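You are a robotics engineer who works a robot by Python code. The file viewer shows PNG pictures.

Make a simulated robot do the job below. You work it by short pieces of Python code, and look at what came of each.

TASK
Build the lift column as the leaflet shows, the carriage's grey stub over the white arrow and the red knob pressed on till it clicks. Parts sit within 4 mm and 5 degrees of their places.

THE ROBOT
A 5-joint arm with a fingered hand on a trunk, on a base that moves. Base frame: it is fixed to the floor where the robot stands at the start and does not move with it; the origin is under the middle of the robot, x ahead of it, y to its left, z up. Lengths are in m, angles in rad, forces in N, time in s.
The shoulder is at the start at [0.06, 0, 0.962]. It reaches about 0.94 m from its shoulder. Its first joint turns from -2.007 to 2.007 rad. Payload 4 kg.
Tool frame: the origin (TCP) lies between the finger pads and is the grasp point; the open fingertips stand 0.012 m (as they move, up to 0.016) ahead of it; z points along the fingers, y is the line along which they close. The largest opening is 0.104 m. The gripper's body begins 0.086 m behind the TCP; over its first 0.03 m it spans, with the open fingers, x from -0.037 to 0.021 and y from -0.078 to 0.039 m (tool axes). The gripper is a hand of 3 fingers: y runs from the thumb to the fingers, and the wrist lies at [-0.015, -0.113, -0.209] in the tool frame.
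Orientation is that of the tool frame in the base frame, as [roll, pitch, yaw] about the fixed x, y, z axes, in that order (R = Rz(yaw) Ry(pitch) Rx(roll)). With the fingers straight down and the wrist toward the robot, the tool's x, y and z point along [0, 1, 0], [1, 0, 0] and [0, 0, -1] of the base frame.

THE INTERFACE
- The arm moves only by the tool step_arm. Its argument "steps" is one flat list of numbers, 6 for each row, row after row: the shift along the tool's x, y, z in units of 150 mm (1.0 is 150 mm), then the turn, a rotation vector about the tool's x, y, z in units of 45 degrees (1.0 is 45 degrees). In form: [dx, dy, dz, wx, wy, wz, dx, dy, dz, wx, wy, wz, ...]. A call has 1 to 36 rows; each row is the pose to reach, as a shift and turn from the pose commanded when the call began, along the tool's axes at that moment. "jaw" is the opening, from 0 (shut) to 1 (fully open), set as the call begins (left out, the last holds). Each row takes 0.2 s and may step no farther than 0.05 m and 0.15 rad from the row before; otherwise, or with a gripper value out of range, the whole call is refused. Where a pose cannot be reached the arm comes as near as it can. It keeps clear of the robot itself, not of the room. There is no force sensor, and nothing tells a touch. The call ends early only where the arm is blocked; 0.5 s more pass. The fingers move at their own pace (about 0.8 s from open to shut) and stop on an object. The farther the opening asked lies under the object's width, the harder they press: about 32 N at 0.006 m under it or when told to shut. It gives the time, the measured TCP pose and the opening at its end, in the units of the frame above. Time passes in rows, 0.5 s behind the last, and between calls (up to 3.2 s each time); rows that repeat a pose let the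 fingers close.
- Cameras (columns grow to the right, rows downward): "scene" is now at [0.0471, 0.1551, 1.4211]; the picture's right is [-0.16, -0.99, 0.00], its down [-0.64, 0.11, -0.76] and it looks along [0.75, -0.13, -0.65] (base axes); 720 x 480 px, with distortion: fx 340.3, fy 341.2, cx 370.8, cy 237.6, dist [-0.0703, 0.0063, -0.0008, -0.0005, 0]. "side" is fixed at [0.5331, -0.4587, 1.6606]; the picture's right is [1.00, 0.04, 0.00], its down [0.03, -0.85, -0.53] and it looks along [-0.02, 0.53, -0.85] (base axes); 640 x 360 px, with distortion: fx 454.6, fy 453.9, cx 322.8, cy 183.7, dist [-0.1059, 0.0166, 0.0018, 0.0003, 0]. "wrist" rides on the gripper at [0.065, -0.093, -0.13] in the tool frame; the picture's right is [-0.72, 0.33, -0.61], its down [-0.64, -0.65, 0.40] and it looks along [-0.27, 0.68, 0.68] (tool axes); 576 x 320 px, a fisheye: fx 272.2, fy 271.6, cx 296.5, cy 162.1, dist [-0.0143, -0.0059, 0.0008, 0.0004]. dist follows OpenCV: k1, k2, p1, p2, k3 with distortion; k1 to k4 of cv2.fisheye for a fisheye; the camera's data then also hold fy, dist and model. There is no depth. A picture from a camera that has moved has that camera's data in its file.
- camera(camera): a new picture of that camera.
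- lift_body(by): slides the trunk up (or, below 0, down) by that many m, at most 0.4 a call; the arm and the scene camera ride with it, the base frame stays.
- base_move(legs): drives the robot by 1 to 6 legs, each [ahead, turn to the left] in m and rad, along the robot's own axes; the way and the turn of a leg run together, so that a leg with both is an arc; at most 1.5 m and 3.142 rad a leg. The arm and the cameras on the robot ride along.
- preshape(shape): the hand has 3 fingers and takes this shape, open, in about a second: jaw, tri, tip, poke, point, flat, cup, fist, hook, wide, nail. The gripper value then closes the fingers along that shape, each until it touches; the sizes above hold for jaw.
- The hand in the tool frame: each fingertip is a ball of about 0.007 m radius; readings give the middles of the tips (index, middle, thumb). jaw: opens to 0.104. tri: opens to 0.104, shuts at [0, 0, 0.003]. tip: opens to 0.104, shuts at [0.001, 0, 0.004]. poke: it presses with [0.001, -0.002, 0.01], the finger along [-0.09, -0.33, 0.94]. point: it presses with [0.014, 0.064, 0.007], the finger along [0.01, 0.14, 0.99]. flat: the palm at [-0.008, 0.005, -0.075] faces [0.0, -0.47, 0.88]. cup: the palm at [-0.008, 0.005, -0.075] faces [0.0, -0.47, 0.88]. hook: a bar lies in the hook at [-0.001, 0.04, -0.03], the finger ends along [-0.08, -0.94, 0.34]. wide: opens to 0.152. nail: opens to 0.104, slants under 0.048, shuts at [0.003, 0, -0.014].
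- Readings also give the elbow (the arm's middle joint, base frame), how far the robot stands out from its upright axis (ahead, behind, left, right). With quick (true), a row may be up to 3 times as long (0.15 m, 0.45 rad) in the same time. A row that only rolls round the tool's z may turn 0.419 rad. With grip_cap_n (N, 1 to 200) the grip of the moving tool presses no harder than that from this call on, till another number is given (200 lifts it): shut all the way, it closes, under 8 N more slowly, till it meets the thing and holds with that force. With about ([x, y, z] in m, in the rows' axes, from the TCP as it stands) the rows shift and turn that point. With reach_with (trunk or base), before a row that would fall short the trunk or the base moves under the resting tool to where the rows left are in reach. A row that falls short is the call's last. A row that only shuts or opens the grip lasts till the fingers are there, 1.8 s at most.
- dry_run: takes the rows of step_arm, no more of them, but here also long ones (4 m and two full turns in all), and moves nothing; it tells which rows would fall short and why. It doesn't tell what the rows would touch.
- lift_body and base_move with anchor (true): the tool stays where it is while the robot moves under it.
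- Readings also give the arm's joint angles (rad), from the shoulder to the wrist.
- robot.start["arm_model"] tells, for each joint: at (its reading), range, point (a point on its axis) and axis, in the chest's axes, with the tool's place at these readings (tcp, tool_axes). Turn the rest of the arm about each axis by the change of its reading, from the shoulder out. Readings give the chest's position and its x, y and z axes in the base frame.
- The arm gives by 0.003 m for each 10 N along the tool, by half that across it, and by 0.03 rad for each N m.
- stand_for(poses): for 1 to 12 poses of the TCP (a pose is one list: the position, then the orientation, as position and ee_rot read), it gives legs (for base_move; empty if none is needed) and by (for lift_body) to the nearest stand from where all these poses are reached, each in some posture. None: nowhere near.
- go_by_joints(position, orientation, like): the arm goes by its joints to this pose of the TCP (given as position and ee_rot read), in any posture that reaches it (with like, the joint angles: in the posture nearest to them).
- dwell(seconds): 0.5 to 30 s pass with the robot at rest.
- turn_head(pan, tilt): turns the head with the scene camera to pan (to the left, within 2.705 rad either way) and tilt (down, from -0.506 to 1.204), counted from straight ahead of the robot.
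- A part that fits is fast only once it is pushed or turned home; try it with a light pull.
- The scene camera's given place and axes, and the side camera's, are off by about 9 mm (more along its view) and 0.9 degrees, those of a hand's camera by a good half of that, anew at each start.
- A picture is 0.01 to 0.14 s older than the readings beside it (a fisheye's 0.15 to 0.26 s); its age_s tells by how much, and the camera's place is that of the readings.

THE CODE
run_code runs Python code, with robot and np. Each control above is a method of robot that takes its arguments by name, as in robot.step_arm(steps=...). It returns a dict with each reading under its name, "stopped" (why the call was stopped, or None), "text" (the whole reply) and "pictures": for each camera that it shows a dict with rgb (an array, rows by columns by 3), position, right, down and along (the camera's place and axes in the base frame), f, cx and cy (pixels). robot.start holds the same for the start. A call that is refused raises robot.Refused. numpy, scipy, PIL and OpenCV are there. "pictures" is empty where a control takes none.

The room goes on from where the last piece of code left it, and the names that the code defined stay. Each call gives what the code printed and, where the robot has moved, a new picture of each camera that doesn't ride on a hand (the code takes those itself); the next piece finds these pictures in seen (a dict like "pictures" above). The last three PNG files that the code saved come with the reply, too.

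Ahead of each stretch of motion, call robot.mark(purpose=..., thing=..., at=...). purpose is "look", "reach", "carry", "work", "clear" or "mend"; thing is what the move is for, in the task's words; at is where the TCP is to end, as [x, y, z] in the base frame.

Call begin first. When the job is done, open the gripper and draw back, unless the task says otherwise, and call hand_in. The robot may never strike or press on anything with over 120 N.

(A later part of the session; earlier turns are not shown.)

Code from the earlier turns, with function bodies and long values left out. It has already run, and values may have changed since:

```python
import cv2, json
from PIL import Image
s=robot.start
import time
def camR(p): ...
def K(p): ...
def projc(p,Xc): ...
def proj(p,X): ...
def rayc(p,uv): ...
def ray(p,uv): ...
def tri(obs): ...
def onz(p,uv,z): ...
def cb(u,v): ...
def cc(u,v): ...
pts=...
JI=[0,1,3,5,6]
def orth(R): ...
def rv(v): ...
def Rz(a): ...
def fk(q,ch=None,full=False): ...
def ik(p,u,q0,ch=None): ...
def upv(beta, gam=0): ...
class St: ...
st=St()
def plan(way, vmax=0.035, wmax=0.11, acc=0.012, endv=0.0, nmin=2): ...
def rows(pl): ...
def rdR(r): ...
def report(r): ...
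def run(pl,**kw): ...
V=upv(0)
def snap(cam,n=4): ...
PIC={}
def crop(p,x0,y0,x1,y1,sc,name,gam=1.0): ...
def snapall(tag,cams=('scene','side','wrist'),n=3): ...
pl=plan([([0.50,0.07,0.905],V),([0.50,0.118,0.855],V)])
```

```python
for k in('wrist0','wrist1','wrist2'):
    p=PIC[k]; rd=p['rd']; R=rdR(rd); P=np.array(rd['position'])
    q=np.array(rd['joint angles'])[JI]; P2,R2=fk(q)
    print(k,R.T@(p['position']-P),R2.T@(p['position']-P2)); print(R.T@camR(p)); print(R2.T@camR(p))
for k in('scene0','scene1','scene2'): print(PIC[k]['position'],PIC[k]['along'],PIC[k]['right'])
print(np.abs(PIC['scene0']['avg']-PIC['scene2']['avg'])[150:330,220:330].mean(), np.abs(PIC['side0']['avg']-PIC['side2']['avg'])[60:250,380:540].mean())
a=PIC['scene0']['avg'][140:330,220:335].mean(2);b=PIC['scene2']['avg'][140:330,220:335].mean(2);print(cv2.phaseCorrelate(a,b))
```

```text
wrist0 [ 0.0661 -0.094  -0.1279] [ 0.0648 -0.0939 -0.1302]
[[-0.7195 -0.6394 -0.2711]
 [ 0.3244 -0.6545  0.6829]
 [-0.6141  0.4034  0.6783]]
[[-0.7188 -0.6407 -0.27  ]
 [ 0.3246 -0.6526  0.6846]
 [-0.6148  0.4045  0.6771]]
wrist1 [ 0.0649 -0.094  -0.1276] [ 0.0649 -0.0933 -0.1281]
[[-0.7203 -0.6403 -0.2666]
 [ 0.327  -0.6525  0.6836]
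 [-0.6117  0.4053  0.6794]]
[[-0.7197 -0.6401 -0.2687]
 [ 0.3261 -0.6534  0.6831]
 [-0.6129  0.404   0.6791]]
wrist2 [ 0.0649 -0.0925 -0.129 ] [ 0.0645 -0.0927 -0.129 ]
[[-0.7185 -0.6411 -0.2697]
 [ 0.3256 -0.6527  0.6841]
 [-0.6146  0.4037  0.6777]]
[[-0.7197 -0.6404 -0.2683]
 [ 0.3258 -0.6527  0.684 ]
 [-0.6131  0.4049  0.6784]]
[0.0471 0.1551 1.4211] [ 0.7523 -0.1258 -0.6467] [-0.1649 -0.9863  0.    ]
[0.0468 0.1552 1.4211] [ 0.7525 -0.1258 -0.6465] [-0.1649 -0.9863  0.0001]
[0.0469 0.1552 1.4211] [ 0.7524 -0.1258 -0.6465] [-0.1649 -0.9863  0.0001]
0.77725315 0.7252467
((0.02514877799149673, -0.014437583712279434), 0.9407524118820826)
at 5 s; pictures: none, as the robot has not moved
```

```python
src=r'''
HE_t=np.array([0.065,-0.0933,-0.1293]); HE_R=orth(np.array([[-0.7194,-0.6404,-0.269],[0.3256,-0.6530,0.6838],[-0.6136,0.4043,0.6783]]))
PAR={};PRI={}
def par(n,v,sig=1.0):
    PAR[n]=np.atleast_1d(np.array(v,float)).copy(); PRI[n]=(PAR[n].copy(),np.ones(len(PAR[n]))*np.array(sig,float))
def rod3(v):
    return cv2.Rodrigues(np.asarray(v,float))[0]
def tcp_meas(p):
    if 'tm' not in p:
        rd=p['rd']; q=np.array(rd['joint angles'])[JI]
        ca=np.array(rd['chest axes']); ch=[np.array(rd['chest position']),np.arctan2(ca[0,1],ca[0,0])]
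        P2,R2=fk(q,ch); Ps=[np.array(rd['position']),P2,P2];Rs=[rdR(rd),R2,R2]
        if p['cam']=='wrist':
            R3=camR(p)@HE_R.T; P3=p['position']-R3@HE_t; Ps+=[P3,P3];Rs+=[R3,R3]
        p['tm']=(np.mean(Ps,0),orth(np.mean(Rs,0)))
    return p['tm']
def tagof(k): return k[len(PIC[k]['cam']):]
def tcp(tag,P=None):
    P=P or PAR; p=PIC['wrist'+tag]; t,R=tcp_meas(p); d=P['tcp'+tag]
    return t+d[:3],rod3(d[3:])@R
def cam(k,P=None):
    P=P or PAR; p=PIC[k]
    if p['cam']=='wrist':
        t,R=tcp(tagof(k),P); h=P['he']; return t+R@(HE_t+h[:3]),R@HE_R@rod3(h[3:])
    if 'R' not in p: p['R']=camR(p)
    h=P[p['cam']]; t=p['position']+p['R']@h[:3]; R=p['R']@rod3(h[3:])
    if k in P: t=t+P[k][:3]; R=rod3(P[k][3:])@R
    return t,R
def pr(k,X,P=None,c=None):
    t,R=c or cam(k,P); return projc(PIC[k],(np.atleast_2d(X)-t)@R)
def rayk(k,uv):
    t,R=cam(k); return t,(rayc(PIC[k],uv)@R.T)[0]
def onzk(k,uv,z):
    t,d=rayk(k,uv); return t+d*(z-t[2])/d[2]
def trik(obs):
    A=np.zeros((3,3));b=np.zeros(3)
    for k,uv in obs:
        t,d=rayk(k,uv);M=np.eye(3)-np.outer(d,d);A+=M;b+=M@t
    X=np.linalg.solve(A,b)
    return X,[np.round(pr(k,X)[0]-np.array(uv),1) for k,uv in obs]
def addtag(tag):
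    if 'tcp'+tag not in PAR: par('tcp'+tag,np.zeros(6),[.0005]*3+[.001]*3)
class Track(dict):
    def __getitem__(s,k): s.used.add(k); return dict.__getitem__(s,k)
def solve(blocks,free=None,it=8,verbose=True,hub=1.5):
    # blocks: list of (name, fn(P)->residuals in sigmas)
    deps=[]
    for n,f in blocks:
        T=Track(PAR);T.used=set();f(T);deps.append(T.used)
    names=[n for n in PAR if any(n in d for d in deps) and (free is None or n in free)]
    off={};N=0
    for n in names: off[n]=N;N+=len(PAR[n])
    for _ in range(it):
        H=np.zeros((N,N));g=np.zeros(N)
        for (bn,f),d in zip(blocks,deps):
            ns=[n for n in names if n in d]
            if not ns: continue
            r0=f(PAR); cols=[];idx=[]
            for n in ns:
                for j in range(len(PAR[n])):
                    o=PAR[n][j];PAR[n][j]=o+1e-6;cols.append((f(PAR)-r0)/1e-6);PAR[n][j]=o;idx.append(off[n]+j)
            J=np.array(cols).T; w=1/(1+(r0/hub/1.5)**2) if _>0 else np.minimum(1,hub/np.maximum(np.abs(r0),1e-9))
            H[np.ix_(idx,idx)]+=J.T@(J*w[:,None]);g[idx]+=J.T@(r0*w)
        for n in names:
            m,sg=PRI[n];i=np.arange(off[n],off[n]+len(m));H[i,i]+=1/sg**2;g[i]+=(PAR[n]-m)/sg**2
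        dx=-np.linalg.solve(H,g)
        for n in names: PAR[n]+=dx[off[n]:off[n]+len(PAR[n])]
        if np.abs(dx).max()<1e-5: break
    sd=np.sqrt(np.diag(np.linalg.inv(H))); SD={n:sd[off[n]:off[n]+len(PAR[n])] for n in names}
    if verbose:
        for n in names: print(n,PAR[n],'+-',SD[n])
    return SD
def ptblock(k,fn,uv,sig=0.5,name=''):
    uv=np.array(uv,float)
    return (k+':'+name,lambda P:(pr(k,fn(P),P)[0]-uv)/sig)
'''
exec(src)
par('he',np.zeros(6),[.003,.003,.005,.006,.006,.006]);par('scene',np.zeros(6),[.005,.005,.009,.01,.01,.01]);par('side',np.zeros(6),[.005,.005,.009,.01,.01,.01])
for t in '012': addtag(t)
def w25(u,v): return ((u+.5)/2.5-.5,(v+.5)/2.5-.5)
def w2(u,v): return ((u+.5)/2-.5,(v+.5)/2-.5)
OB={k:[('scene0',cb(*a)),('side2',cc(*b))] for k,(a,b) in pts.items()}
OB['bh2']=[('scene0',cb(970,381))];OB['bs4']=[('scene0',cb(1084,545))]
for k,uv in dict(blue_top=(152,399),sp2=(66,459),sp3=(251,448),brass=(300,256),knob=(401,243),car_h2=(266,5),car_h3=(174,33),bh1=(502,485),bh2=(660,509),bh3=(590,651),shaft=(602,540),bs1=(511,381),bs2=(355,597),bs3=(732,552),bs4=(639,775),rod1=(926,135),rod2=(994,221),leafBR=(570,338)).items(): OB[k].append(('wrist1',w25(*uv)))
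for k,uv in dict(blue_top=(598,560),sp2=(474,615),sp1=(465,172),tp3=(346,88),tp2=(451,46),car_c=(643,68),car_h1=(621,24),car_h2=(701,97),car_h3=(606,85),bh1=(1002,752),bh2=(1082,778),bs1=(962,629)).items(): OB[k].append(('wrist2',w25(*uv)))
for k,uv in dict(rod2=(68,106),rod3=(145,157),screw=(240,234),flange=(226,373),bs3=(88,486)).items(): OB[k].append(('wrist0',w2(*uv)))
PB=[]
for n,o in OB.items():
    par('p_'+n,trik(o)[0],1.0)
    for k,uv in o: PB.append(ptblock(k,(lambda P,n=n:P['p_'+n]),uv,0.4,n))
SD=solve(PB)
print([(n,np.round(f(PAR)*.4,1)) for n,f in PB if np.abs(f(PAR)).max()>1.5])
rd=PIC['wrist1']['rd'];t,R=tcp('1');print(pr('wrist1',t+np.array(rd['fingertips'])@R.T)*2.5+.75)
```

```text
he [-0.005  -0.0007  0.0045 -0.0072 -0.0151  0.0048] +- [0.0018 0.0021 0.0037 0.0036 0.0027 0.0028]
scene [-0.0036  0.0025 -0.034  -0.0039 -0.0046 -0.0175] +- [0.0029 0.0036 0.003  0.004  0.0041 0.0026]
side [-0.0006  0.0028 -0.0041 -0.0014 -0.0008  0.0016] +- [0.0034 0.0031 0.0042 0.0026 0.0038 0.0039]
tcp0 [ 0.      0.0002 -0.0001 -0.0001 -0.0003  0.0001] +- [0.0005 0.0005 0.0005 0.001  0.001  0.001 ]
tcp1 [-0.0002 -0.0001  0.      0.0008 -0.     -0.0009] +- [0.0004 0.0004 0.0004 0.0009 0.001  0.0009]
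tcp2 [ 0.0003 -0.0001  0.     -0.0006  0.0005  0.0009] +- [0.0005 0.0005 0.0005 0.001  0.001  0.0009]
p_blue_top [0.4974 0.1256 0.7888] +- [0.0025 0.0022 0.0042]
p_sp1 [0.5493 0.2632 0.7985] +- [0.003  0.0029 0.0044]
p_sp2 [0.4513 0.1409 0.798 ] +- [0.0023 0.0021 0.0042]
p_sp3 [0.5024 0.0723 0.7998] +- [0.0025 0.0021 0.0043]
p_brass [0.6091 0.1179 0.7689] +- [0.0031 0.0026 0.0045]
p_knob [0.6544 0.0785 0.7668] +- [0.0032 0.0026 0.0046]
p_car_c [0.715  0.3033 0.7819] +- [0.0038 0.0034 0.0045]
p_car_h1 [0.7294 0.3405 0.7826] +- [0.0039 0.0036 0.0046]
p_car_h2 [0.7393 0.2722 0.7828] +- [0.0038 0.0033 0.0045]
p_car_h3 [0.6746 0.2966 0.7827] +- [0.0036 0.0033 0.0045]
p_tp1 [0.5745 0.4136 0.7682] +- [0.0035 0.0037 0.0048]
p_tp2 [0.6174 0.3584 0.7691] +- [0.0035 0.0035 0.0046]
p_tp3 [0.5494 0.348  0.7688] +- [0.0031 0.0033 0.0046]
p_tpc [0.5801 0.3726 0.7822] +- [0.0034 0.0035 0.0047]
p_bh1 [ 0.5296 -0.0229  0.8392] +- [0.0025 0.002  0.004 ]
p_bh3 [ 0.4868 -0.0775  0.8397] +- [0.0023 0.0018 0.0041]
p_shaft [ 0.5231 -0.0623  0.8539] +- [0.0024 0.0019 0.0041]
p_bs1 [ 0.5932 -0.011   0.8051] +- [0.0028 0.0022 0.0041]
p_bs2 [0.4721 0.0065 0.8052] +- [0.0023 0.0019 0.0042]
p_bs3 [ 0.5732 -0.1464  0.806 ] +- [0.0026 0.002  0.0042]
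p_rod1 [ 0.7065 -0.0923  0.9746] +- [0.003  0.0023 0.004 ]
p_rod2 [ 0.6885 -0.1393  0.9746] +- [0.0029 0.0022 0.004 ]
p_rod3 [ 0.6703 -0.1857  0.9751] +- [0.0029 0.0022 0.004 ]
p_screw [ 0.6525 -0.2318  0.9648] +- [0.0028 0.0021 0.0041]
p_flange [ 0.6518 -0.2324  0.8109] +- [0.003  0.0022 0.0047]
p_tabcorner [0.5291 0.4755 0.753 ] +- [0.0035 0.004  0.005 ]
p_leafBR [ 0.6718 -0.0332  0.7574] +- [0.0032 0.0024 0.0045]
p_bh2 [ 0.5555 -0.0871  0.8392] +- [0.0026 0.0021 0.0041]
p_bs4 [ 0.4524 -0.1292  0.8056] +- [0.0023 0.002  0.0047]
[('scene0:bs1', array([0.2, 0.6])), ('wrist0:bs3', array([ 0.1, -0.7])), ('scene0:rod1', array([-0., -1.]))]
[[752.0906 421.3892]
 [797.8957 457.2749]
 [689.3809 620.0673]]
at 5 s; pictures: none, as the robot has not moved
```

```python
src2=r'''
from scipy.ndimage import map_coordinates, gaussian_filter1d
I3=np.eye(3)
def circ(pose,geo,vis='all',n=24,arc=None):
    # pose(P)->(t,R); geo(P)->(x,y,z,r) in the part's frame
    def mk(k):
        t,R=pose(PAR);x,y,z,r=geo(PAR);c=R.T@(cam(k)[0]-t)-[x,y,z];a0=np.arctan2(c[1],c[0]);al=np.arccos(min(1,r/max(np.hypot(c[0],c[1]),1e-6)))
        if arc is not None: th=np.linspace(arc[0],arc[1],n)
        elif vis=='all': th=np.arange(n)*2*np.pi/n
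        elif vis=='front': th=a0+np.linspace(-.85,.85,n)*al
        elif vis=='back': th=a0+np.pi+np.linspace(-.9,.9,n)*(np.pi-al)
        def f(P,c,e=0):
            t,R=pose(P);x,y,z,r=geo(P);return t+np.c_[x+r*np.cos(th+e*.01),y+r*np.sin(th+e*.01),z+0*th]@R.T
        return f
    return mk
def sil(pose,geo,n=6,sides=(1,-1)):
    # geo(P)->(x,y,z0,z1,r)
    def mk(k):
        fr=np.tile(np.linspace(0.1,.9,n),len(sides));sg=np.repeat(sides,n)
        def f(P,cp,e=0):
            t,R=pose(P);x,y,z0,z1,r=geo(P);c=R.T@(cp-t)-[x,y,0];th=np.arctan2(c[1],c[0])+sg*np.arccos(min(1,r/np.hypot(c[0],c[1])))
            return t+np.c_[x+r*np.cos(th),y+r*np.sin(th),z0+(z1-z0)*fr+e*1e-4]@R.T
        return f
    return mk
def seg(pose,geo,n=6):
    def mk(k):
        fr=np.linspace(0.05,.95,n)[:,None]
        def f(P,cp,e=0):
            t,R=pose(P);a,b=map(np.array,geo(P));return t+(a+(b-a)*(fr+e*.001))@R.T
        return f
    return mk
def edges(k,mk,w=2.0,thr=4.0,mask=None):
    f=mk(k);c=cam(k);p=PIC[k];im=p['avg']
    X=f(PAR,c[0]); uv=pr(k,X,c=c);tg=pr(k,f(PAR,c[0],1),c=c)-uv;tg/=np.linalg.norm(tg,axis=1)[:,None]+1e-12;nr=np.c_[tg[:,1],-tg[:,0]]
    ss=np.arange(-w-1.5,w+1.51,0.25);E=uv.copy();ok=np.zeros(len(uv),bool);H,W=im.shape[:2]
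    if 'spl' not in p:
        from scipy.ndimage import spline_filter
        p['spl']=[spline_filter(im[:,:,ch]) for ch in range(3)]
    for i in range(len(uv)):
        if not(4<uv[i,0]<W-5 and 4<uv[i,1]<H-5) or ((X[i]-c[0])@c[1])[2]<0.01: continue
        if p['cam']=='wrist' and np.hypot(uv[i,0]-296.5,uv[i,1]-162)>283: continue
        m=p.get('mask')
        if m is not None and m[int(uv[i,1]+.5),int(uv[i,0]+.5)]: continue
        pp=uv[i]+ss[:,None]*nr[i]
        pf=np.mean([[map_coordinates(p['spl'][ch],[pp[:,1]+o*tg[i,1],pp[:,0]+o*tg[i,0]],order=3,prefilter=False,mode='nearest') for ch in range(3)] for o in(-.6,0,.6)],axis=0)
        g=np.linalg.norm(gaussian_filter1d(pf,1.5,axis=1,order=1,mode='nearest'),axis=0)*4/1.73
        js=[j for j in range(1,len(ss)-1) if g[j]>g[j-1] and g[j]>=g[j+1] and abs(ss[j])<=w and g[j]>thr]
        if not js: continue
        j=max(js,key=lambda j:g[j]*np.exp(-.5*(ss[j]/w)**2*2))
        d=.5*(g[j-1]-g[j+1])/(g[j-1]-2*g[j]+g[j+1]);E[i]=uv[i]+(ss[j]+.25*d)*nr[i];ok[i]=True
    return f,uv,nr,E,ok
def eblock(k,fl,w=2.0,sig=0.35,thr=4.0):
    # all features fl (dict name->mk) of one part in one picture
    L=[]
    for n,mk in fl.items():
        f,uv,nr,E,ok=edges(k,mk,w,thr)
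        DRAW.setdefault(k,{})[n]=(mk,E[ok])
        if ok.sum()>=3:
            sp=np.median(np.linalg.norm(np.diff(uv,axis=0),axis=1))
            L.append((f,nr[ok],E[ok],ok,sig*max(1,np.sqrt(2.5/max(sp,.1)))))
    if not L: return []
    nr=np.vstack([l[1] for l in L]);E=np.vstack([l[2] for l in L]);sg=np.concatenate([np.full(len(l[1]),l[4]) for l in L])
    def r(P):
        c=cam(k,P);X=np.vstack([l[0](P,c[0])[l[3]] for l in L]);return ((pr(k,X,P,c)-E)*nr).sum(1)/sg
    return [(k+':'+list(fl)[0],r)]
DRAW={}
def show(k,box,sc,name,feats=None,gam=0.8,dots=True,extra=None):
    x0,y0,x1,y1=[int(v) for v in box];H,W=PIC[k]['rgb'].shape[:2];x0=max(x0,0);y0=max(y0,0);x1=min(x1,W);y1=min(y1,H)
    im=cv2.resize(PIC[k]['rgb'][y0:y1,x0:x1],None,fx=sc,fy=sc,interpolation=cv2.INTER_CUBIC);im=(255*(im/255.)**gam).astype(np.uint8)
    T=lambda uv:((np.atleast_2d(uv)-[x0,y0]+.5)*sc-.5)
    c=cam(k)
    for n,(mk,E) in (DRAW.get(k,{}) if feats is None else {n:(m,[]) for n,m in feats.items()}).items():
        for u in T(pr(k,mk(k)(PAR,c[0]),c=c)): cv2.circle(im,(int(u[0]*16),int(u[1]*16)),24,(255,255,0),-1,cv2.LINE_AA,4)
        if dots and len(E):
            for u in T(E): cv2.circle(im,(int(u[0]*16),int(u[1]*16)),20,(255,0,0),-1,cv2.LINE_AA,4)
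    if extra is not None:
        for u in T(pr(k,extra,c=c)): cv2.drawMarker(im,(int(u[0]+.5),int(u[1]+.5)),(0,255,0),cv2.MARKER_CROSS,12,1)
    if name: Image.fromarray(im).save(name)
    return im
def showat(k,X,half,sc,name,**kw):
    u=pr(k,X)[0]; return show(k,(u[0]-half,u[1]-half,u[0]+half,u[1]+half),sc,name,**kw)
def hcat(ims,name):
    h=max(i.shape[0] for i in ims); Image.fromarray(np.hstack([np.pad(i,((0,h-i.shape[0]),(0,4),(0,0))) for i in ims])).save(name)
def ontab(n): return lambda P:(np.r_[P[n][:2],P['tz']],Rz(P[n][2]) if len(P[n])>2 else I3)
def tube(pose,d,tagn,inner=True,bottom=True,n=20):
    F={tagn+'.top':circ(pose,lambda P:(0,0,P[d][1],P[d][0]),n=n),tagn+'.sil':sil(pose,lambda P:(0,0,0,P[d][1],P[d][0]),5)}
    if inner: F[tagn+'.in']=circ(pose,lambda P:(0,0,P[d][1],P[d][2]),n=12)
    if bottom: F[tagn+'.bot']=circ(pose,lambda P:(0,0,0,P[d][0]),'front',8)
    return F
HA=np.radians([180,60,-60])
def holes(pose,z,r,tagn,n=12): return {tagn+'.h%d'%i:circ(pose,lambda P,a=a:(P['pcr'][0]*np.cos(a),P['pcr'][0]*np.sin(a),z(P),r(P)),n=n) for i,a in enumerate(HA)}
def fbase(pose):
    # d_base: disc top z, disc r, hole r, deck z, shaft top, shaft r, screw a
    D=lambda P:P['d_base']
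    F={'base.top':circ(pose,lambda P:(0,0,D(P)[0],D(P)[1]),n=48),'base.bot':circ(pose,lambda P:(0,0,D(P)[3],D(P)[1]),'front',20)}
    F.update(holes(pose,lambda P:D(P)[0],lambda P:D(P)[2],'base'))
    for i,(a,b) in enumerate([(1,0),(0,1),(-1,0),(0,-1)]):
        F['base.e%d'%i]=seg(pose,lambda P,a=a,b=b:([a*D(P)[7]-b*.06,b*D(P)[7]+a*.06,D(P)[3]],[a*D(P)[7]+b*.06,b*D(P)[7]-a*.06,D(P)[3]]),10)
    return F
def fcar(pose):
    D=lambda P:P['d_car']  # r,h,hole r,centre hole r, stub half width, stub end centre, stub top, stub bottom
    F={'car.top':circ(pose,lambda P:(0,0,D(P)[1],D(P)[0]),n=48),'car.bot':circ(pose,lambda P:(0,0,0,D(P)[0]),'front',16),'car.c':circ(pose,lambda P:(0,0,D(P)[1],D(P)[3]),n=10)}
    F.update(holes(pose,lambda P:D(P)[1],lambda P:D(P)[2],'car'))
    for sg in(1,-1): F['car.s%d'%sg]=seg(pose,lambda P,sg=sg:([.06,sg*D(P)[4],D(P)[6]],[D(P)[5],sg*D(P)[4],D(P)[6]]),8)
    F['car.end']=circ(pose,lambda P:(D(P)[5],0,D(P)[6],D(P)[4]),n=12,arc=(-1.5,1.5))
    return F
def ftop(pose):
    D=lambda P:P['d_top']  # r,h,dot r,boss r,boss top,recess r
    F={'tp.top':circ(pose,lambda P:(0,0,D(P)[1],D(P)[0]),'back',n=30),'tp.bot':circ(pose,lambda P:(0,0,0,D(P)[0]),'front',20),'tp.topf':circ(pose,lambda P:(0,0,D(P)[1],D(P)[0]),'front',16),
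       'tp.boss':circ(pose,lambda P:(0,0,D(P)[4],D(P)[3]),n=20),'tp.rec':circ(pose,lambda P:(0,0,D(P)[4],D(P)[5]),n=12)}
    F.update(holes(pose,lambda P:D(P)[1],lambda P:D(P)[2],'tp',10))
    return F
'''
exec(src2)
P=PAR
par('tz',0.752,.02);par('pcr',.040,.01)
par('blue',P['p_blue_top'][:2]);par('d_blue',[.010,.036,.0045],.01)
for i in'123': par('sp'+i,P['p_sp'+i][:2])
par('d_sp',[.009,.046,.0068],.01)
par('brass',P['p_brass'][:2]);par('d_brass',[.009,.016,.0045],.01)
par('knob',P['p_knob'][:2]);par('d_knob',[.015,.015],.01)
c=(P['p_bh1']+P['p_bh2']+P['p_bh3'])/3;v=c-P['p_bh1'];par('base',[c[0],c[1],np.arctan2(v[1],v[0])]);par('d_base',[.087,.056,.007,.053,.102,.004,.0625,.075],.01)
c=(P['p_car_h1']+P['p_car_h2']+P['p_car_h3'])/3;v=c-P['p_car_h1'];par('car',[c[0],c[1],np.arctan2(v[1],v[0])]);par('d_car',[.058,.030,.009,.005,.023,.11,.026,.004],.01)
c=(P['p_tp1']+P['p_tp2']+P['p_tp3'])/3;v=c-P['p_tp1'];par('top',[c[0],c[1],np.arctan2(v[1],v[0])]);par('d_top',[.056,.0165,.005,.02,.03,.01],.01)
print(P['base'],P['car'],P['top'])
FE={'blue':tube(ontab('blue'),'d_blue','blue'),'brass':tube(ontab('brass'),'d_brass','brass'),'knob':tube(ontab('knob'),'d_knob','knob',False,False),'base':fbase(ontab('base')),'car':fcar(ontab('car')),'top':ftop(ontab('top'))}
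for i in'123': FE['sp'+i]=tube(ontab('sp'+i),'d_sp','sp'+i)
ALL={k:v for F in FE.values() for k,v in F.items()}
show('wrist1',(0,0,400,320),3.5,'a.png',ALL);show('wrist2',(60,0,460,320),3.5,'b.png',ALL);show('side2',(270,65,450,300),5,'c.png',ALL)
```

```text
[ 0.524  -0.0625 -1.7123] [ 0.7144  0.3031 -1.9505] [ 0.5804  0.3733 -1.4251]
at 5 s; pictures: a.png, b.png, c.png
```

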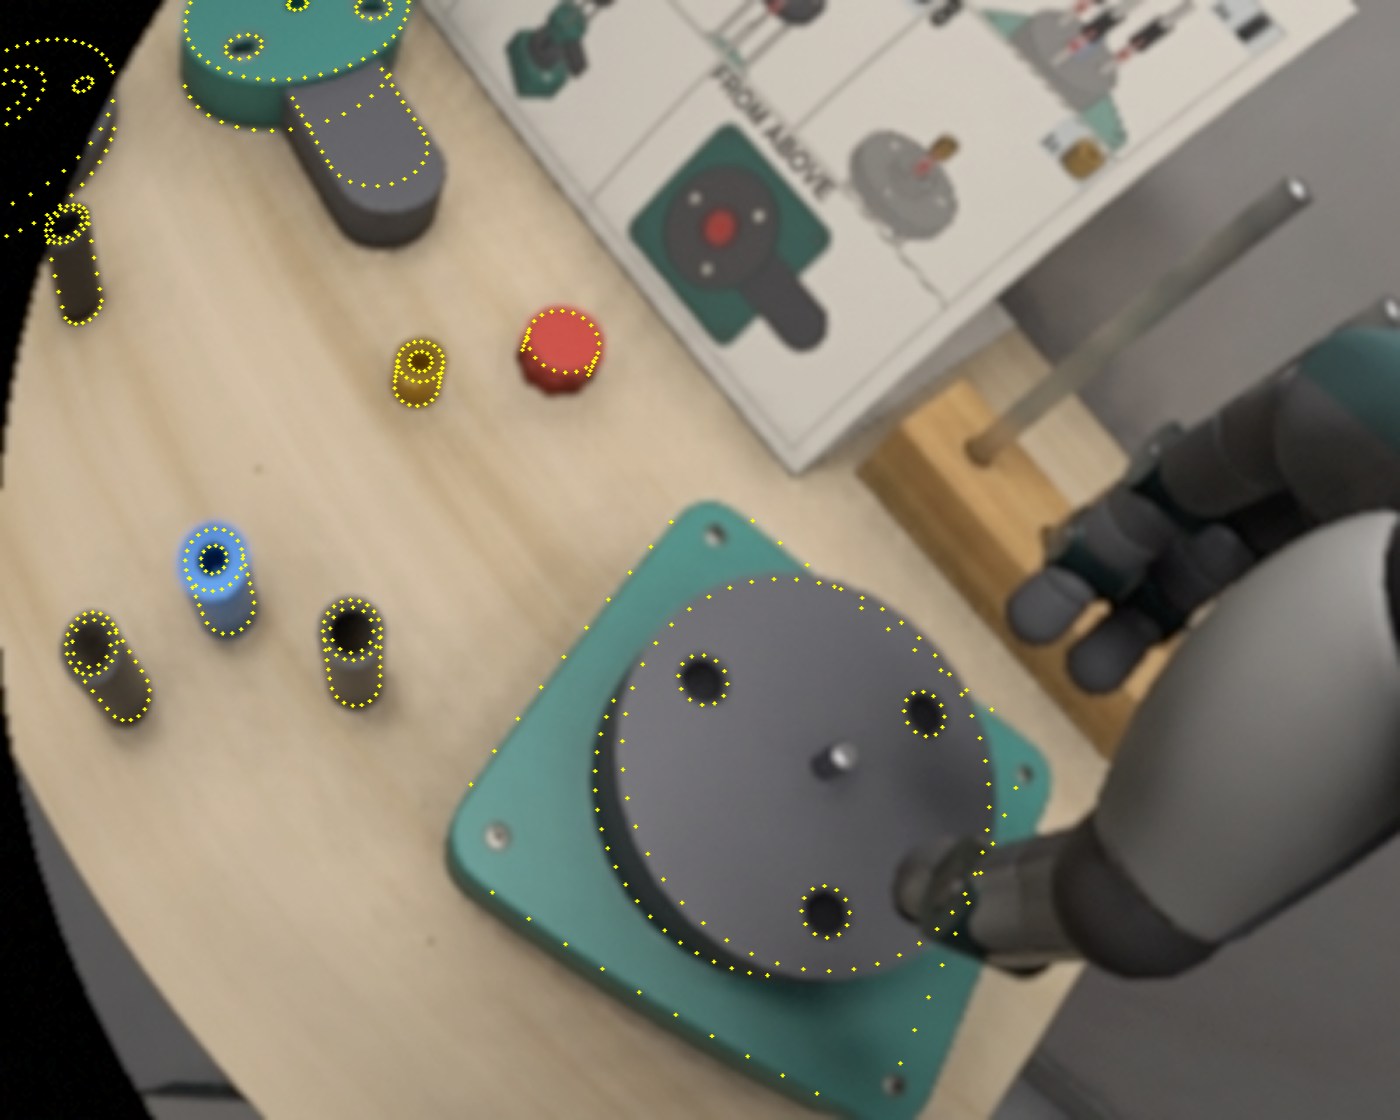

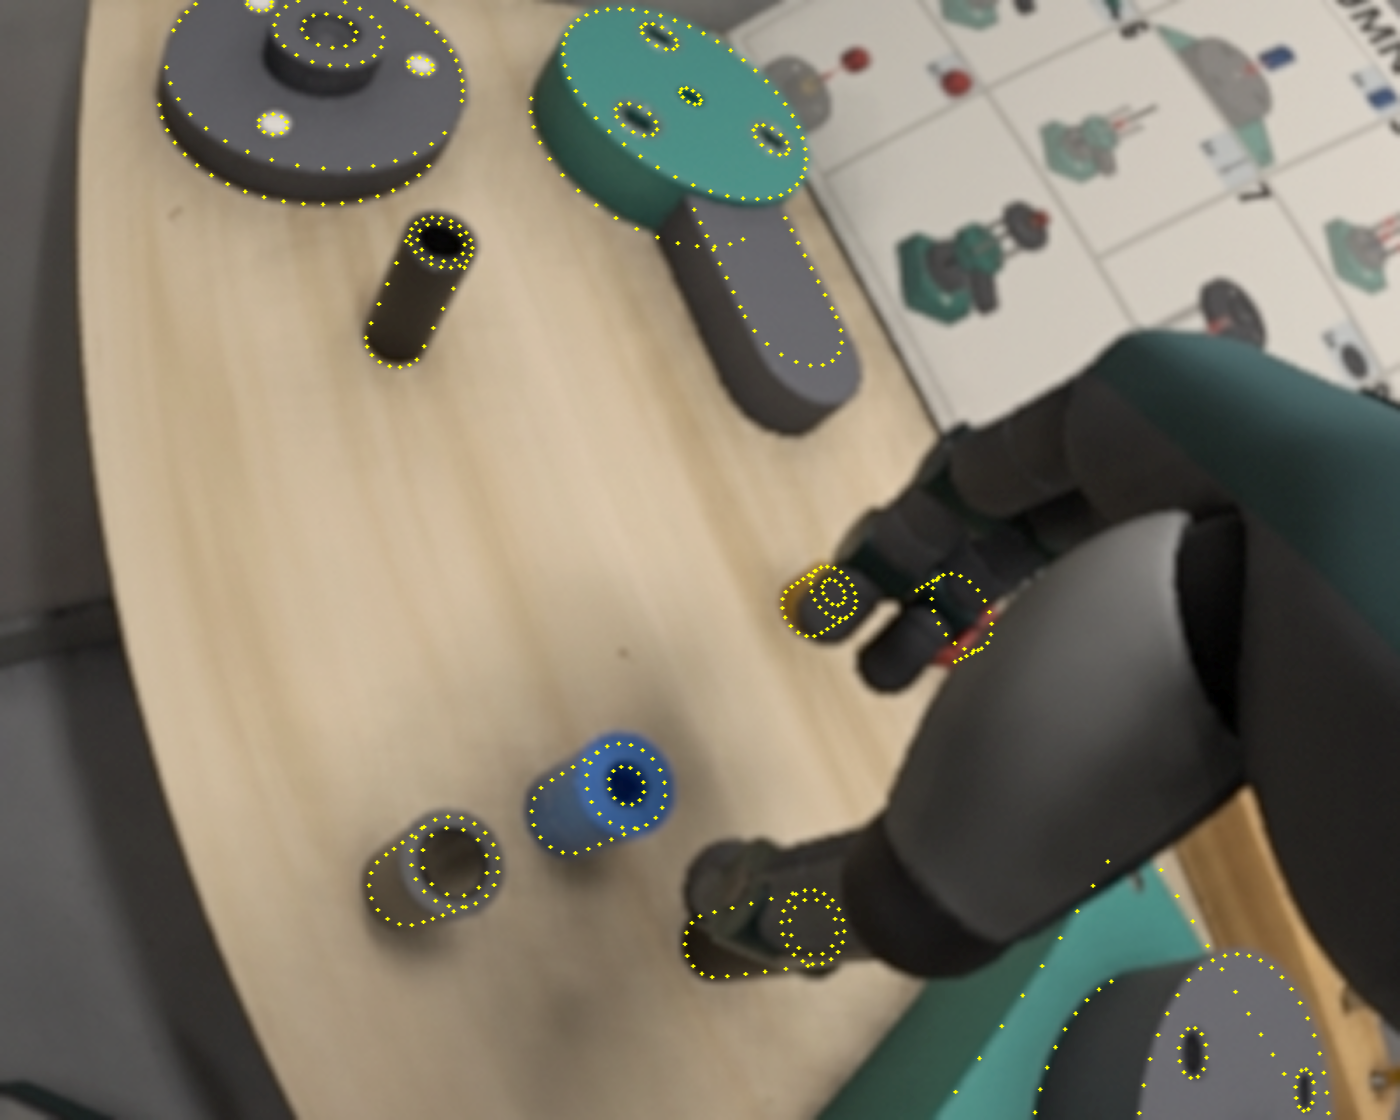

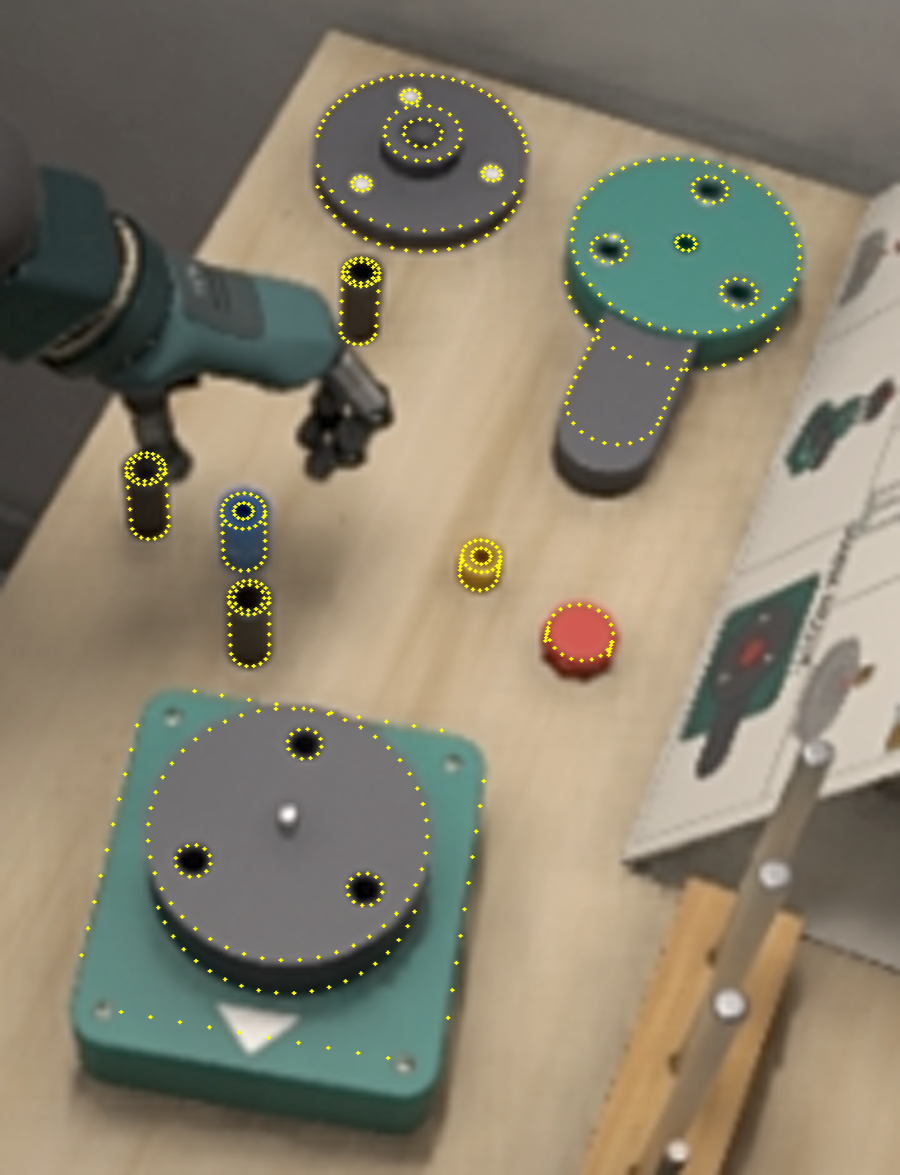

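```python
def handmask(k):
    p=PIC[k];m=np.zeros((320,576),np.uint8)
    poly=np.array([(930,255),(965,228),(1120,270),(1300,330),(1440,305),(1440,800),(1195,800),(1075,665),(1035,575),(865,695),(800,710),(745,660),(750,590),(785,555),(825,455),(855,425),(825,295)])/2.5
    cv2.fillPoly(m,[poly.astype(np.int32)],1)
    t,R=tcp(tagof(k));u=pr(k,t+np.array(p['rd']['fingertips'])@R.T)
    for a,b,th in((u[0],(350,130),30),(u[1],(360,160),30),(u[2],(315,255),40)):
        cv2.line(m,tuple(int(v) for v in a+[-3,5]),b,1,th)
    p['mask']=m>0
for t in'012': handmask('wrist'+t)
par('d_car',[.058,.030,.009,.005,.025,.126,.026,.004],.01);par('d_blue',[.0115,.036,.0045],.01);par('d_sp',[.0098,.046,.0068],.01);par('d_knob',[.016,.015],.01);PAR['d_base'][1]=.058
del FE['base']['base.e0']
FE['base']['base.e2']=seg(ontab('base'),lambda P:([-P['d_base2'][0],-.05,P['d_base'][3]],[-P['d_base2'][0],.05,P['d_base'][3]]),10);par('d_base2',.075,.01)
del FE['base']['base.e2'];del FE['base']['base.e1'];del FE['base']['base.e3']
FE['car']['car.bot']=circ(ontab('car'),lambda P:(0,0,0,P['d_car'][0]),n=8,arc=(-1.9,-.7))
USE={'scene0':list(FE),'side2':[k for k in FE if k!='sp2'],'side0':['sp2'],'wrist1':['blue','brass','knob','base','car','sp2','sp3'],'wrist2':['blue','sp1','sp2','car','top','base']}
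PB2=[b for b in PB if b[0].split(':')[1] in('bs1','bs2','bs3','bs4','rod1','rod2','rod3','screw','shaft','leafBR','flange')]
PB2.append(('bsz',lambda P:np.array([P['p_bs%d'%i][2]-P['tz'][0]-P['d_base'][3] for i in(1,2,3,4)])/.001))
def allblocks(w):
    B=[]
    for k,ns in USE.items():
        for n in ns:
            fl=FE[n]
            if n=='car' and k=='side2': fl={a:b for a,b in fl.items() if a!='car.bot'}
            B+=eblock(k,fl,w)
    return B
t0=time.time()
for w in(2.5,1.5,1.2):
    B=allblocks(w);SD=solve(B+PB2,it=4,verbose=w==1.2)
print(time.time()-t0,[(n,round(float(np.sqrt(np.mean(f(PAR)**2))),2)) for n,f in B])
t,R=tcp('2');ft=t+np.array(PIC['wrist2']['rd']['fingertips'])@R.T
show('wrist2',(150,130,370,290),6,'a.png',extra=ft)
t1,R1=tcp('1');ft1=t1+np.array(PIC['wrist1']['rd']['fingertips'])@R1.T
t0_,R0=tcp('0');ft0=t0_+np.array(PIC['wrist0']['rd']['fingertips'])@R0.T
hcat([showat('side2',t,35,8,None,feats={},extra=ft),showat('side1',t1,35,8,None,feats={},extra=ft1)],'b.png')
hcat([showat('scene2',t,30,8,None,feats={},extra=ft),showat('scene1',t1,30,8,None,feats={},extra=ft1),showat('scene0',t0_,30,8,None,feats={},extra=ft0)],'c.png')
```

```text
he [-0.0038  0.0005  0.006  -0.0085 -0.0162  0.0039] +- [0.0017 0.0017 0.0034 0.0022 0.0017 0.0023]
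scene [-0.0049  0.0006 -0.0334 -0.0072 -0.0045 -0.0174] +- [0.0019 0.0029 0.0025 0.0014 0.0028 0.0021]
side [-0.0009  0.0025 -0.0043 -0.0019  0.0005  0.0011] +- [0.0022 0.0024 0.0036 0.0011 0.0021 0.0028]
tcp0 [-0.0001  0.0002 -0.0002 -0.0002 -0.0003  0.0002] +- [0.0005 0.0005 0.0005 0.001  0.001  0.001 ]
tcp1 [ 0.0001 -0.0003  0.0001  0.0017  0.001  -0.0019] +- [0.0004 0.0004 0.0004 0.0008 0.0008 0.0007]
tcp2 [ 0.      0.     -0.     -0.0011 -0.0008  0.0017] +- [0.0004 0.0004 0.0004 0.0008 0.0009 0.0008]
p_shaft [ 0.5243 -0.0614  0.8521] +- [0.0019 0.0018 0.0037]
p_bs1 [ 0.5943 -0.0099  0.8032] +- [0.0021 0.002  0.0037]
p_bs2 [0.4732 0.0075 0.8035] +- [0.0018 0.0017 0.0038]
p_bs3 [ 0.5743 -0.1456  0.8038] +- [0.002  0.0019 0.0037]
p_rod1 [ 0.7078 -0.0914  0.9725] +- [0.0024 0.0023 0.0035]
p_rod2 [ 0.69   -0.1385  0.9725] +- [0.0023 0.0022 0.0035]
p_rod3 [ 0.6716 -0.1851  0.9733] +- [0.0023 0.0021 0.0036]
p_screw [ 0.6537 -0.2313  0.963 ] +- [0.0022 0.0021 0.0037]
p_flange [ 0.6532 -0.2317  0.8081] +- [0.0023 0.0021 0.004 ]
p_leafBR [ 0.6732 -0.0323  0.7548] +- [0.0025 0.0022 0.004 ]
p_bs4 [ 0.4534 -0.1283  0.8037] +- [0.0017 0.0017 0.0038]
tz [0.7505] +- [0.0038]
pcr [0.04] +- [0.0002]
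blue [0.4983 0.1272] +- [0.002  0.0019]
d_blue [0.0123 0.0352 0.0052] +- [0.0001 0.0003 0.0001]
sp1 [0.5511 0.2661] +- [0.0024 0.0023]
sp2 [0.4515 0.1423] +- [0.0019 0.0019]
sp3 [0.5033 0.0734] +- [0.0019 0.0018]
d_sp [0.0107 0.0444 0.0072] +- [0.     0.0002 0.0001]
brass [0.6109 0.1195] +- [0.0023 0.0022]
d_brass [0.0109 0.0142 0.0044] +- [0.0001 0.0003 0.0002]
knob [0.6562 0.0793] +- [0.0024 0.0022]
d_knob [0.0165 0.0156] +- [0.0001 0.0004]
base [ 0.5251 -0.0618 -1.7115] +- [0.0018 0.0018 0.0037]
d_base [0.087  0.058  0.0062 0.0534 0.102  0.004  0.0625 0.075 ] +- [0.0004 0.0002 0.0001 0.0004 0.01   0.01   0.01   0.01  ]
car [ 0.7165  0.3055 -1.9419] +- [0.0029 0.0028 0.0036]
d_car [0.0597 0.0283 0.0057 0.005  0.0247 0.1252 0.0242 0.004 ] +- [0.0002 0.0002 0.0001 0.0002 0.0001 0.0005 0.0002 0.01  ]
top [ 0.5815  0.3755 -1.4146] +- [0.0027 0.0026 0.0052]
d_top [0.0578 0.0151 0.0051 0.0216 0.0287 0.0116] +- [0.0002 0.0002 0.0001 0.0002 0.0002 0.0002]
9.990700483322144 [('scene0:blue.top', 0.58), ('scene0:brass.top', 0.54), ('scene0:knob.top', 0.71), ('scene0:base.top', 0.47), ('scene0:car.top', 0.51), ('scene0:tp.top', 0.44), ('scene0:sp1.top', 0.69), ('scene0:sp2.top', 0.77), ('scene0:sp3.top', 0.87), ('side2:blue.top', 0.49), ('side2:brass.top', 0.47), ('side2:knob.top', 1.01), ('side2:base.top', 0.54), ('side2:car.top', 0.53), ('side2:tp.top', 0.48), ('side2:sp1.top', 0.98), ('side2:sp3.top', 0.81), ('side0:sp2.top', 0.85), ('wrist1:blue.top', 0.53), ('wrist1:brass.top', 0.68), ('wrist1:knob.top', 0.94), ('wrist1:base.top', 0.87), ('wrist1:car.top', 0.5), ('wrist1:sp2.top', 0.63), ('wrist1:sp3.top', 0.53), ('wrist2:blue.top', 0.68), ('wrist2:sp1.top', 1.13), ('wrist2:sp2.top', 1.07), ('wrist2:car.top', 0.75), ('wrist2:tp.top', 0.71), ('wrist2:base.top', 1.43)]
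at 5 s; pictures: a.png, b.png, c.png
```

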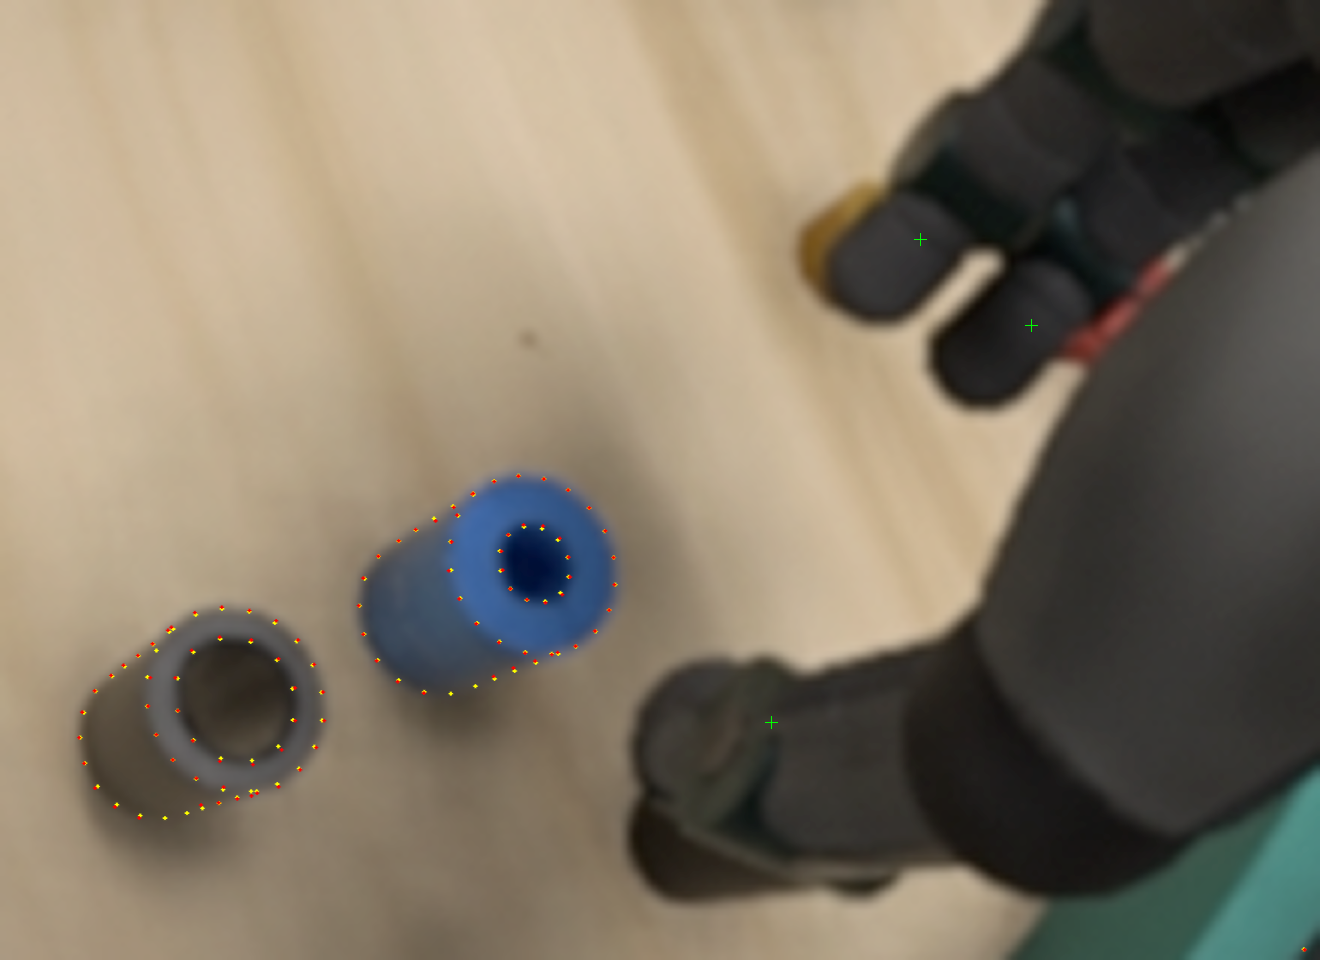

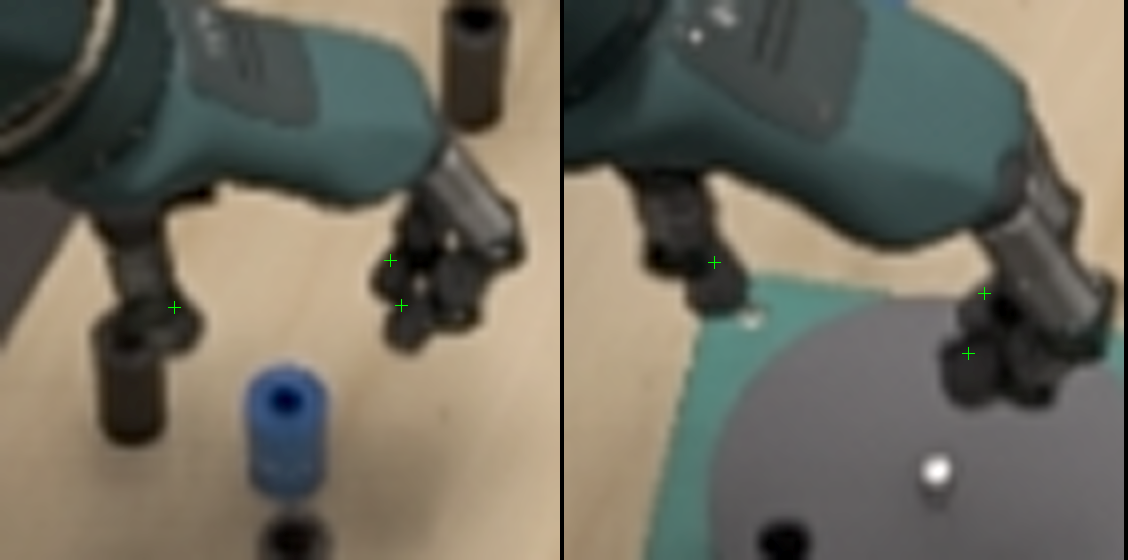

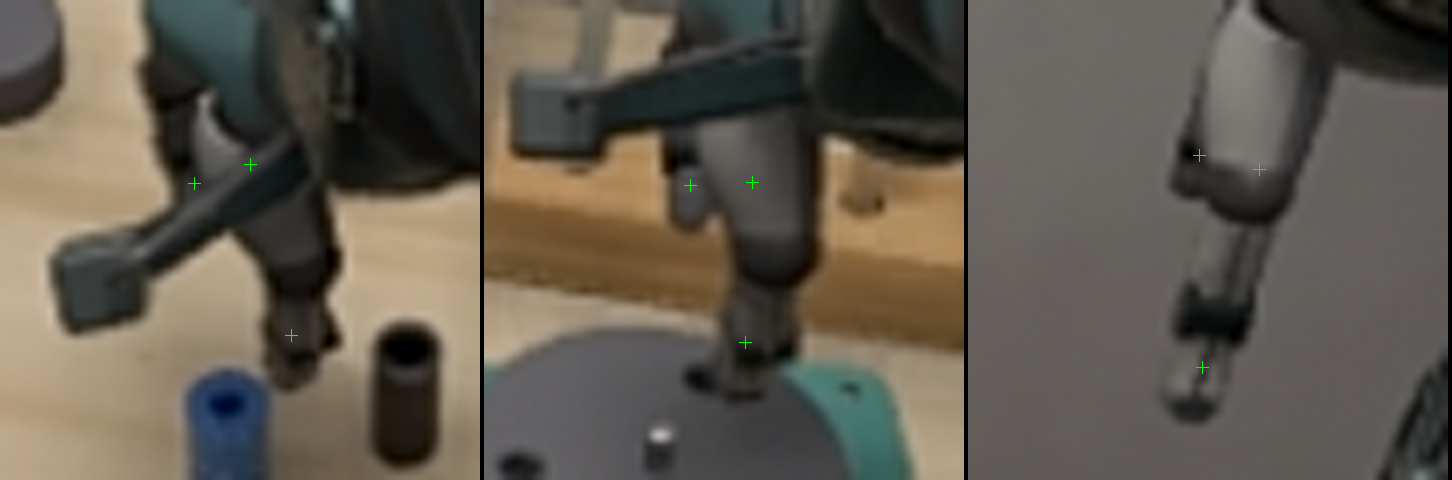

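```python
def unpanel(k,X,half,sc,uv,xo=0):
    u=pr(k,X)[0];x0=int(u[0]-half);y0=int(u[1]-half);return ((uv[0]-xo+.5)/sc-.5+x0,(uv[1]+.5)/sc-.5+y0)
par('ft1',np.ravel(PIC['wrist1']['rd']['fingertips']),.0008);par('ft0',np.ravel(PIC['wrist0']['rd']['fingertips']),.0008)
def tipfn(tag,ftn,i):
    def f(P):
        t,R=tcp(tag,P);return t+R@P[ftn][3*i:3*i+3]
    return f
TB=[]
for k,X,half,xo,ftn,L in(('side2',t,35,0,'ft1',{2:(177,328),1:(407,331),0:(393,281)}),('side1',t1,35,564,'ft1',{2:(717,286),1:(968,380),0:(982,318)}),
      ('scene2',t,30,0,'ft1',{2:(290,367)}),('scene1',t1,30,484,'ft1',{0:(690,210),2:(742,377)}),('scene0',t0_,30,968,'ft0',{2:(1192,395),0:(1190,176)})):
    for i,uv in L.items(): TB.append(ptblock(k,tipfn(tagof(k),ftn,i),unpanel(k,X,half,8,uv,xo),0.6,'tip%d'%i))
for i,uv in {0:(880,272),1:(981,355),2:(712,740)}.items(): TB.append(ptblock('wrist2',tipfn('2','ft1',i),((uv[0]+.5)/6-.5+150,(uv[1]+.5)/6-.5+130),1.0,'tip%d'%i))
for i,uv in {0:(619,298),1:(649,326),2:(497,597)}.items(): TB.append(ptblock('wrist0',tipfn('0','ft0',i),w2(*uv),1.5,'tip%d'%i))
PRI['scene'][1][2]=.02;PRI['side'][1][2]=.02;PRI['he'][1][2]=.01
SD=solve(B+PB2+TB,it=8)
print(PAR['ft1']-PRI['ft1'][0],PAR['ft0']-PRI['ft0'][0])
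print([(n,np.round(f(PAR),1)) for n,f in TB])
```

```text
he [-0.0033  0.0003 -0.0037 -0.0076 -0.0168  0.0031] +- [0.0005 0.0005 0.0006 0.0016 0.0013 0.0014]
scene [-0.0046 -0.0063 -0.0399 -0.0069 -0.0057 -0.0181] +- [0.0015 0.0013 0.0014 0.0014 0.0019 0.0013]
side [-0.0006 -0.0029 -0.0122 -0.0018 -0.0001 -0.    ] +- [0.0014 0.0012 0.0018 0.0011 0.0015 0.0017]
tcp0 [-0.0001  0.0002 -0.0001 -0.0002 -0.0003  0.0002] +- [0.0005 0.0005 0.0004 0.001  0.001  0.001 ]
tcp1 [ 0.     -0.0003  0.0001  0.0018  0.001  -0.002 ] +- [0.0003 0.0003 0.0003 0.0008 0.0008 0.0007]
tcp2 [ 0.      0.     -0.0001 -0.0011 -0.0008  0.0017] +- [0.0004 0.0004 0.0004 0.0008 0.0008 0.0007]
p_shaft [ 0.5242 -0.0608  0.8617] +- [0.0008 0.0007 0.0012]
p_bs1 [ 0.5942 -0.0093  0.8128] +- [0.0008 0.0007 0.0009]
p_bs2 [0.473  0.0081 0.8131] +- [0.0007 0.0006 0.0011]
p_bs3 [ 0.5744 -0.145   0.8134] +- [0.0007 0.0007 0.001 ]
p_rod1 [ 0.7077 -0.0906  0.9821] +- [0.001  0.0008 0.0009]
p_rod2 [ 0.69   -0.1377  0.9821] +- [0.0008 0.0007 0.0008]
p_rod3 [ 0.6716 -0.1844  0.983 ] +- [0.001  0.0008 0.0012]
p_screw [ 0.6539 -0.2306  0.9727] +- [0.0009 0.0007 0.0012]
p_flange [ 0.6533 -0.231   0.8177] +- [0.001  0.0008 0.0017]
p_leafBR [ 0.6731 -0.0315  0.7644] +- [0.0012 0.0008 0.0015]
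p_bs4 [ 0.4535 -0.1278  0.8133] +- [0.0007 0.0008 0.0012]
tz [0.7602] +- [0.0008]
pcr [0.04] +- [0.0001]
blue [0.498  0.1277] +- [0.0007 0.0006]
d_blue [0.0123 0.0352 0.0052] +- [0.     0.0002 0.0001]
sp1 [0.5506 0.2667] +- [0.0009 0.0008]
sp2 [0.4512 0.1428] +- [0.0007 0.0006]
sp3 [0.5031 0.074 ] +- [0.0007 0.0006]
d_sp [0.0107 0.0444 0.0072] +- [0.     0.0002 0.0001]
brass [0.6106 0.1202] +- [0.0008 0.0007]
d_brass [0.0109 0.0142 0.0044] +- [0.0001 0.0003 0.0002]
knob [0.656 0.08 ] +- [0.0008 0.0007]
d_knob [0.0165 0.0156] +- [0.0001 0.0004]
base [ 0.525  -0.0612 -1.7102] +- [0.0006 0.0005 0.0027]
d_base [0.087  0.058  0.0062 0.0533 0.102  0.004  0.0625 0.075 ] +- [0.0003 0.0001 0.0001 0.0004 0.01   0.01   0.01   0.01  ]
car [ 0.716   0.3063 -1.9408] +- [0.0011 0.001  0.0024]
d_car [0.0597 0.0283 0.0057 0.005  0.0247 0.1252 0.0242 0.004 ] +- [0.0001 0.0002 0.0001 0.0002 0.0001 0.0004 0.0002 0.01  ]
top [ 0.5809  0.3762 -1.4133] +- [0.0011 0.001  0.0045]
d_top [0.0578 0.0151 0.0051 0.0216 0.0287 0.0116] +- [0.0001 0.0002 0.0001 0.0002 0.0002 0.0001]
ft1 [ 0.0059  0.0302  0.0039 -0.0107  0.0301  0.0029  0.0004 -0.0316  0.0023] +- [0.0005 0.0006 0.0006 0.0006 0.0006 0.0007 0.0005 0.0005 0.0006]
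ft0 [ 0.0064  0.058   0.0026 -0.0113  0.0597  0.0039 -0.0005 -0.0603  0.002 ] +- [0.0006 0.0007 0.0007 0.0007 0.0007 0.0007 0.0006 0.0006 0.0007]
[-0.0003  0.0001 -0.0003 -0.0003  0.0004  0.0003  0.0003 -0.0003  0.0007] [ 0.0001  0.0003 -0.0005 -0.      0.0001 -0.0001  0.0002 -0.0008  0.0001]
[('side2:tip2', array([-0.4,  0.3])), ('side2:tip1', array([-0.9, -0.5])), ('side2:tip0', array([-0.4,  0.4])), ('side1:tip2', array([-0.4, -0.2])), ('side1:tip1', array([ 0.2, -0.5])), ('side1:tip0', array([ 0.4, -0.2])), ('scene2:tip2', array([ 0.4, -1.6])), ('scene1:tip0', array([-0.3, -0.2])), ('scene1:tip2', array([-0.3, -1.3])), ('scene0:tip2', array([-0.2,  0.5])), ('scene0:tip0', array([0.2, 0.8])), ('wrist2:tip0', array([-0.4,  0.1])), ('wrist2:tip1', array([0.2, 0.2])), ('wrist2:tip2', array([0.1, 0. ])), ('wrist0:tip0', array([-0.5,  0.3])), ('wrist0:tip1', array([-0.2,  0.1])), ('wrist0:tip2', array([ 1.1, -1.3]))]
at 5 s; pictures: none, as the robot has not moved
```

```python
def tcp_for(X,off,u,q0=None):
    # TCP position that puts the tool-frame point off at X, with u up
    X=np.array(X,float);p=X.copy();q=st.q if q0 is None else q0
    for _ in range(4):
        q,e=ik(p,u,q);R=fk(q)[1];p=X-R@np.array(off)
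    return p
def grip(jaw,cap=None):
    kw={} if cap is None else dict(grip_cap_n=cap)
    r=robot.step_arm(steps=[0]*6,jaw=jaw,**kw);st.r=r;report(r);return r
def look(tag,cams=('scene','side','wrist')):
    tag=str(tag);snapall(tag,cams);addtag(tag);handmask('wrist'+tag)
g=tcp_for([*PAR['blue'],0.786],[-.002,.0005,0],V);print(g)
robot.mark(purpose='reach',thing='blue coupler',at=list(g))
run(plan([(g+[0,0,.03],V),(g,V)],vmax=.02,acc=.01))
grip(0,20)
look(3)
show('wrist3',(150,100,400,300),5,'a.png',FE['blue'])
```

```text
[0.497  0.1296 0.786 ]
t 6.9 stopped None cmd [0.497  0.1296 0.786 ] read-cmd [ 0.0006 -0.0011  0.0003] fk-cmd [ 0.0005 -0.0007  0.    ]
   rot read-cmd [ 0.0026 -0.002  -0.0027] fk-cmd [ 0.0013 -0.0005 -0.0035] w 0.0473 chest [-0.0002, 0.0001, 0.9616] [-0.0013, 0.0, 0.003]
   tips [[0.0062, 0.0301, 0.0042], [-0.0104, 0.0297, 0.0026], [0.0001, -0.0313, 0.0016]]
t 8.8 stopped None cmd [0.497  0.1296 0.786 ] read-cmd [ 0.0006 -0.0011  0.0004] fk-cmd [ 0.0005 -0.0007  0.    ]
   rot read-cmd [ 0.0026 -0.002  -0.0027] fk-cmd [ 0.0013 -0.0005 -0.0035] w 0.0182 chest [-0.0002, 0.0001, 0.9616] [-0.0013, 0.0, 0.003]
   tips [[0.0056, 0.0134, 0.0035], [-0.0112, 0.0137, 0.0028], [0.0, -0.0192, 0.003]]
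at 9 s; pictures: scene, side, a.png
```

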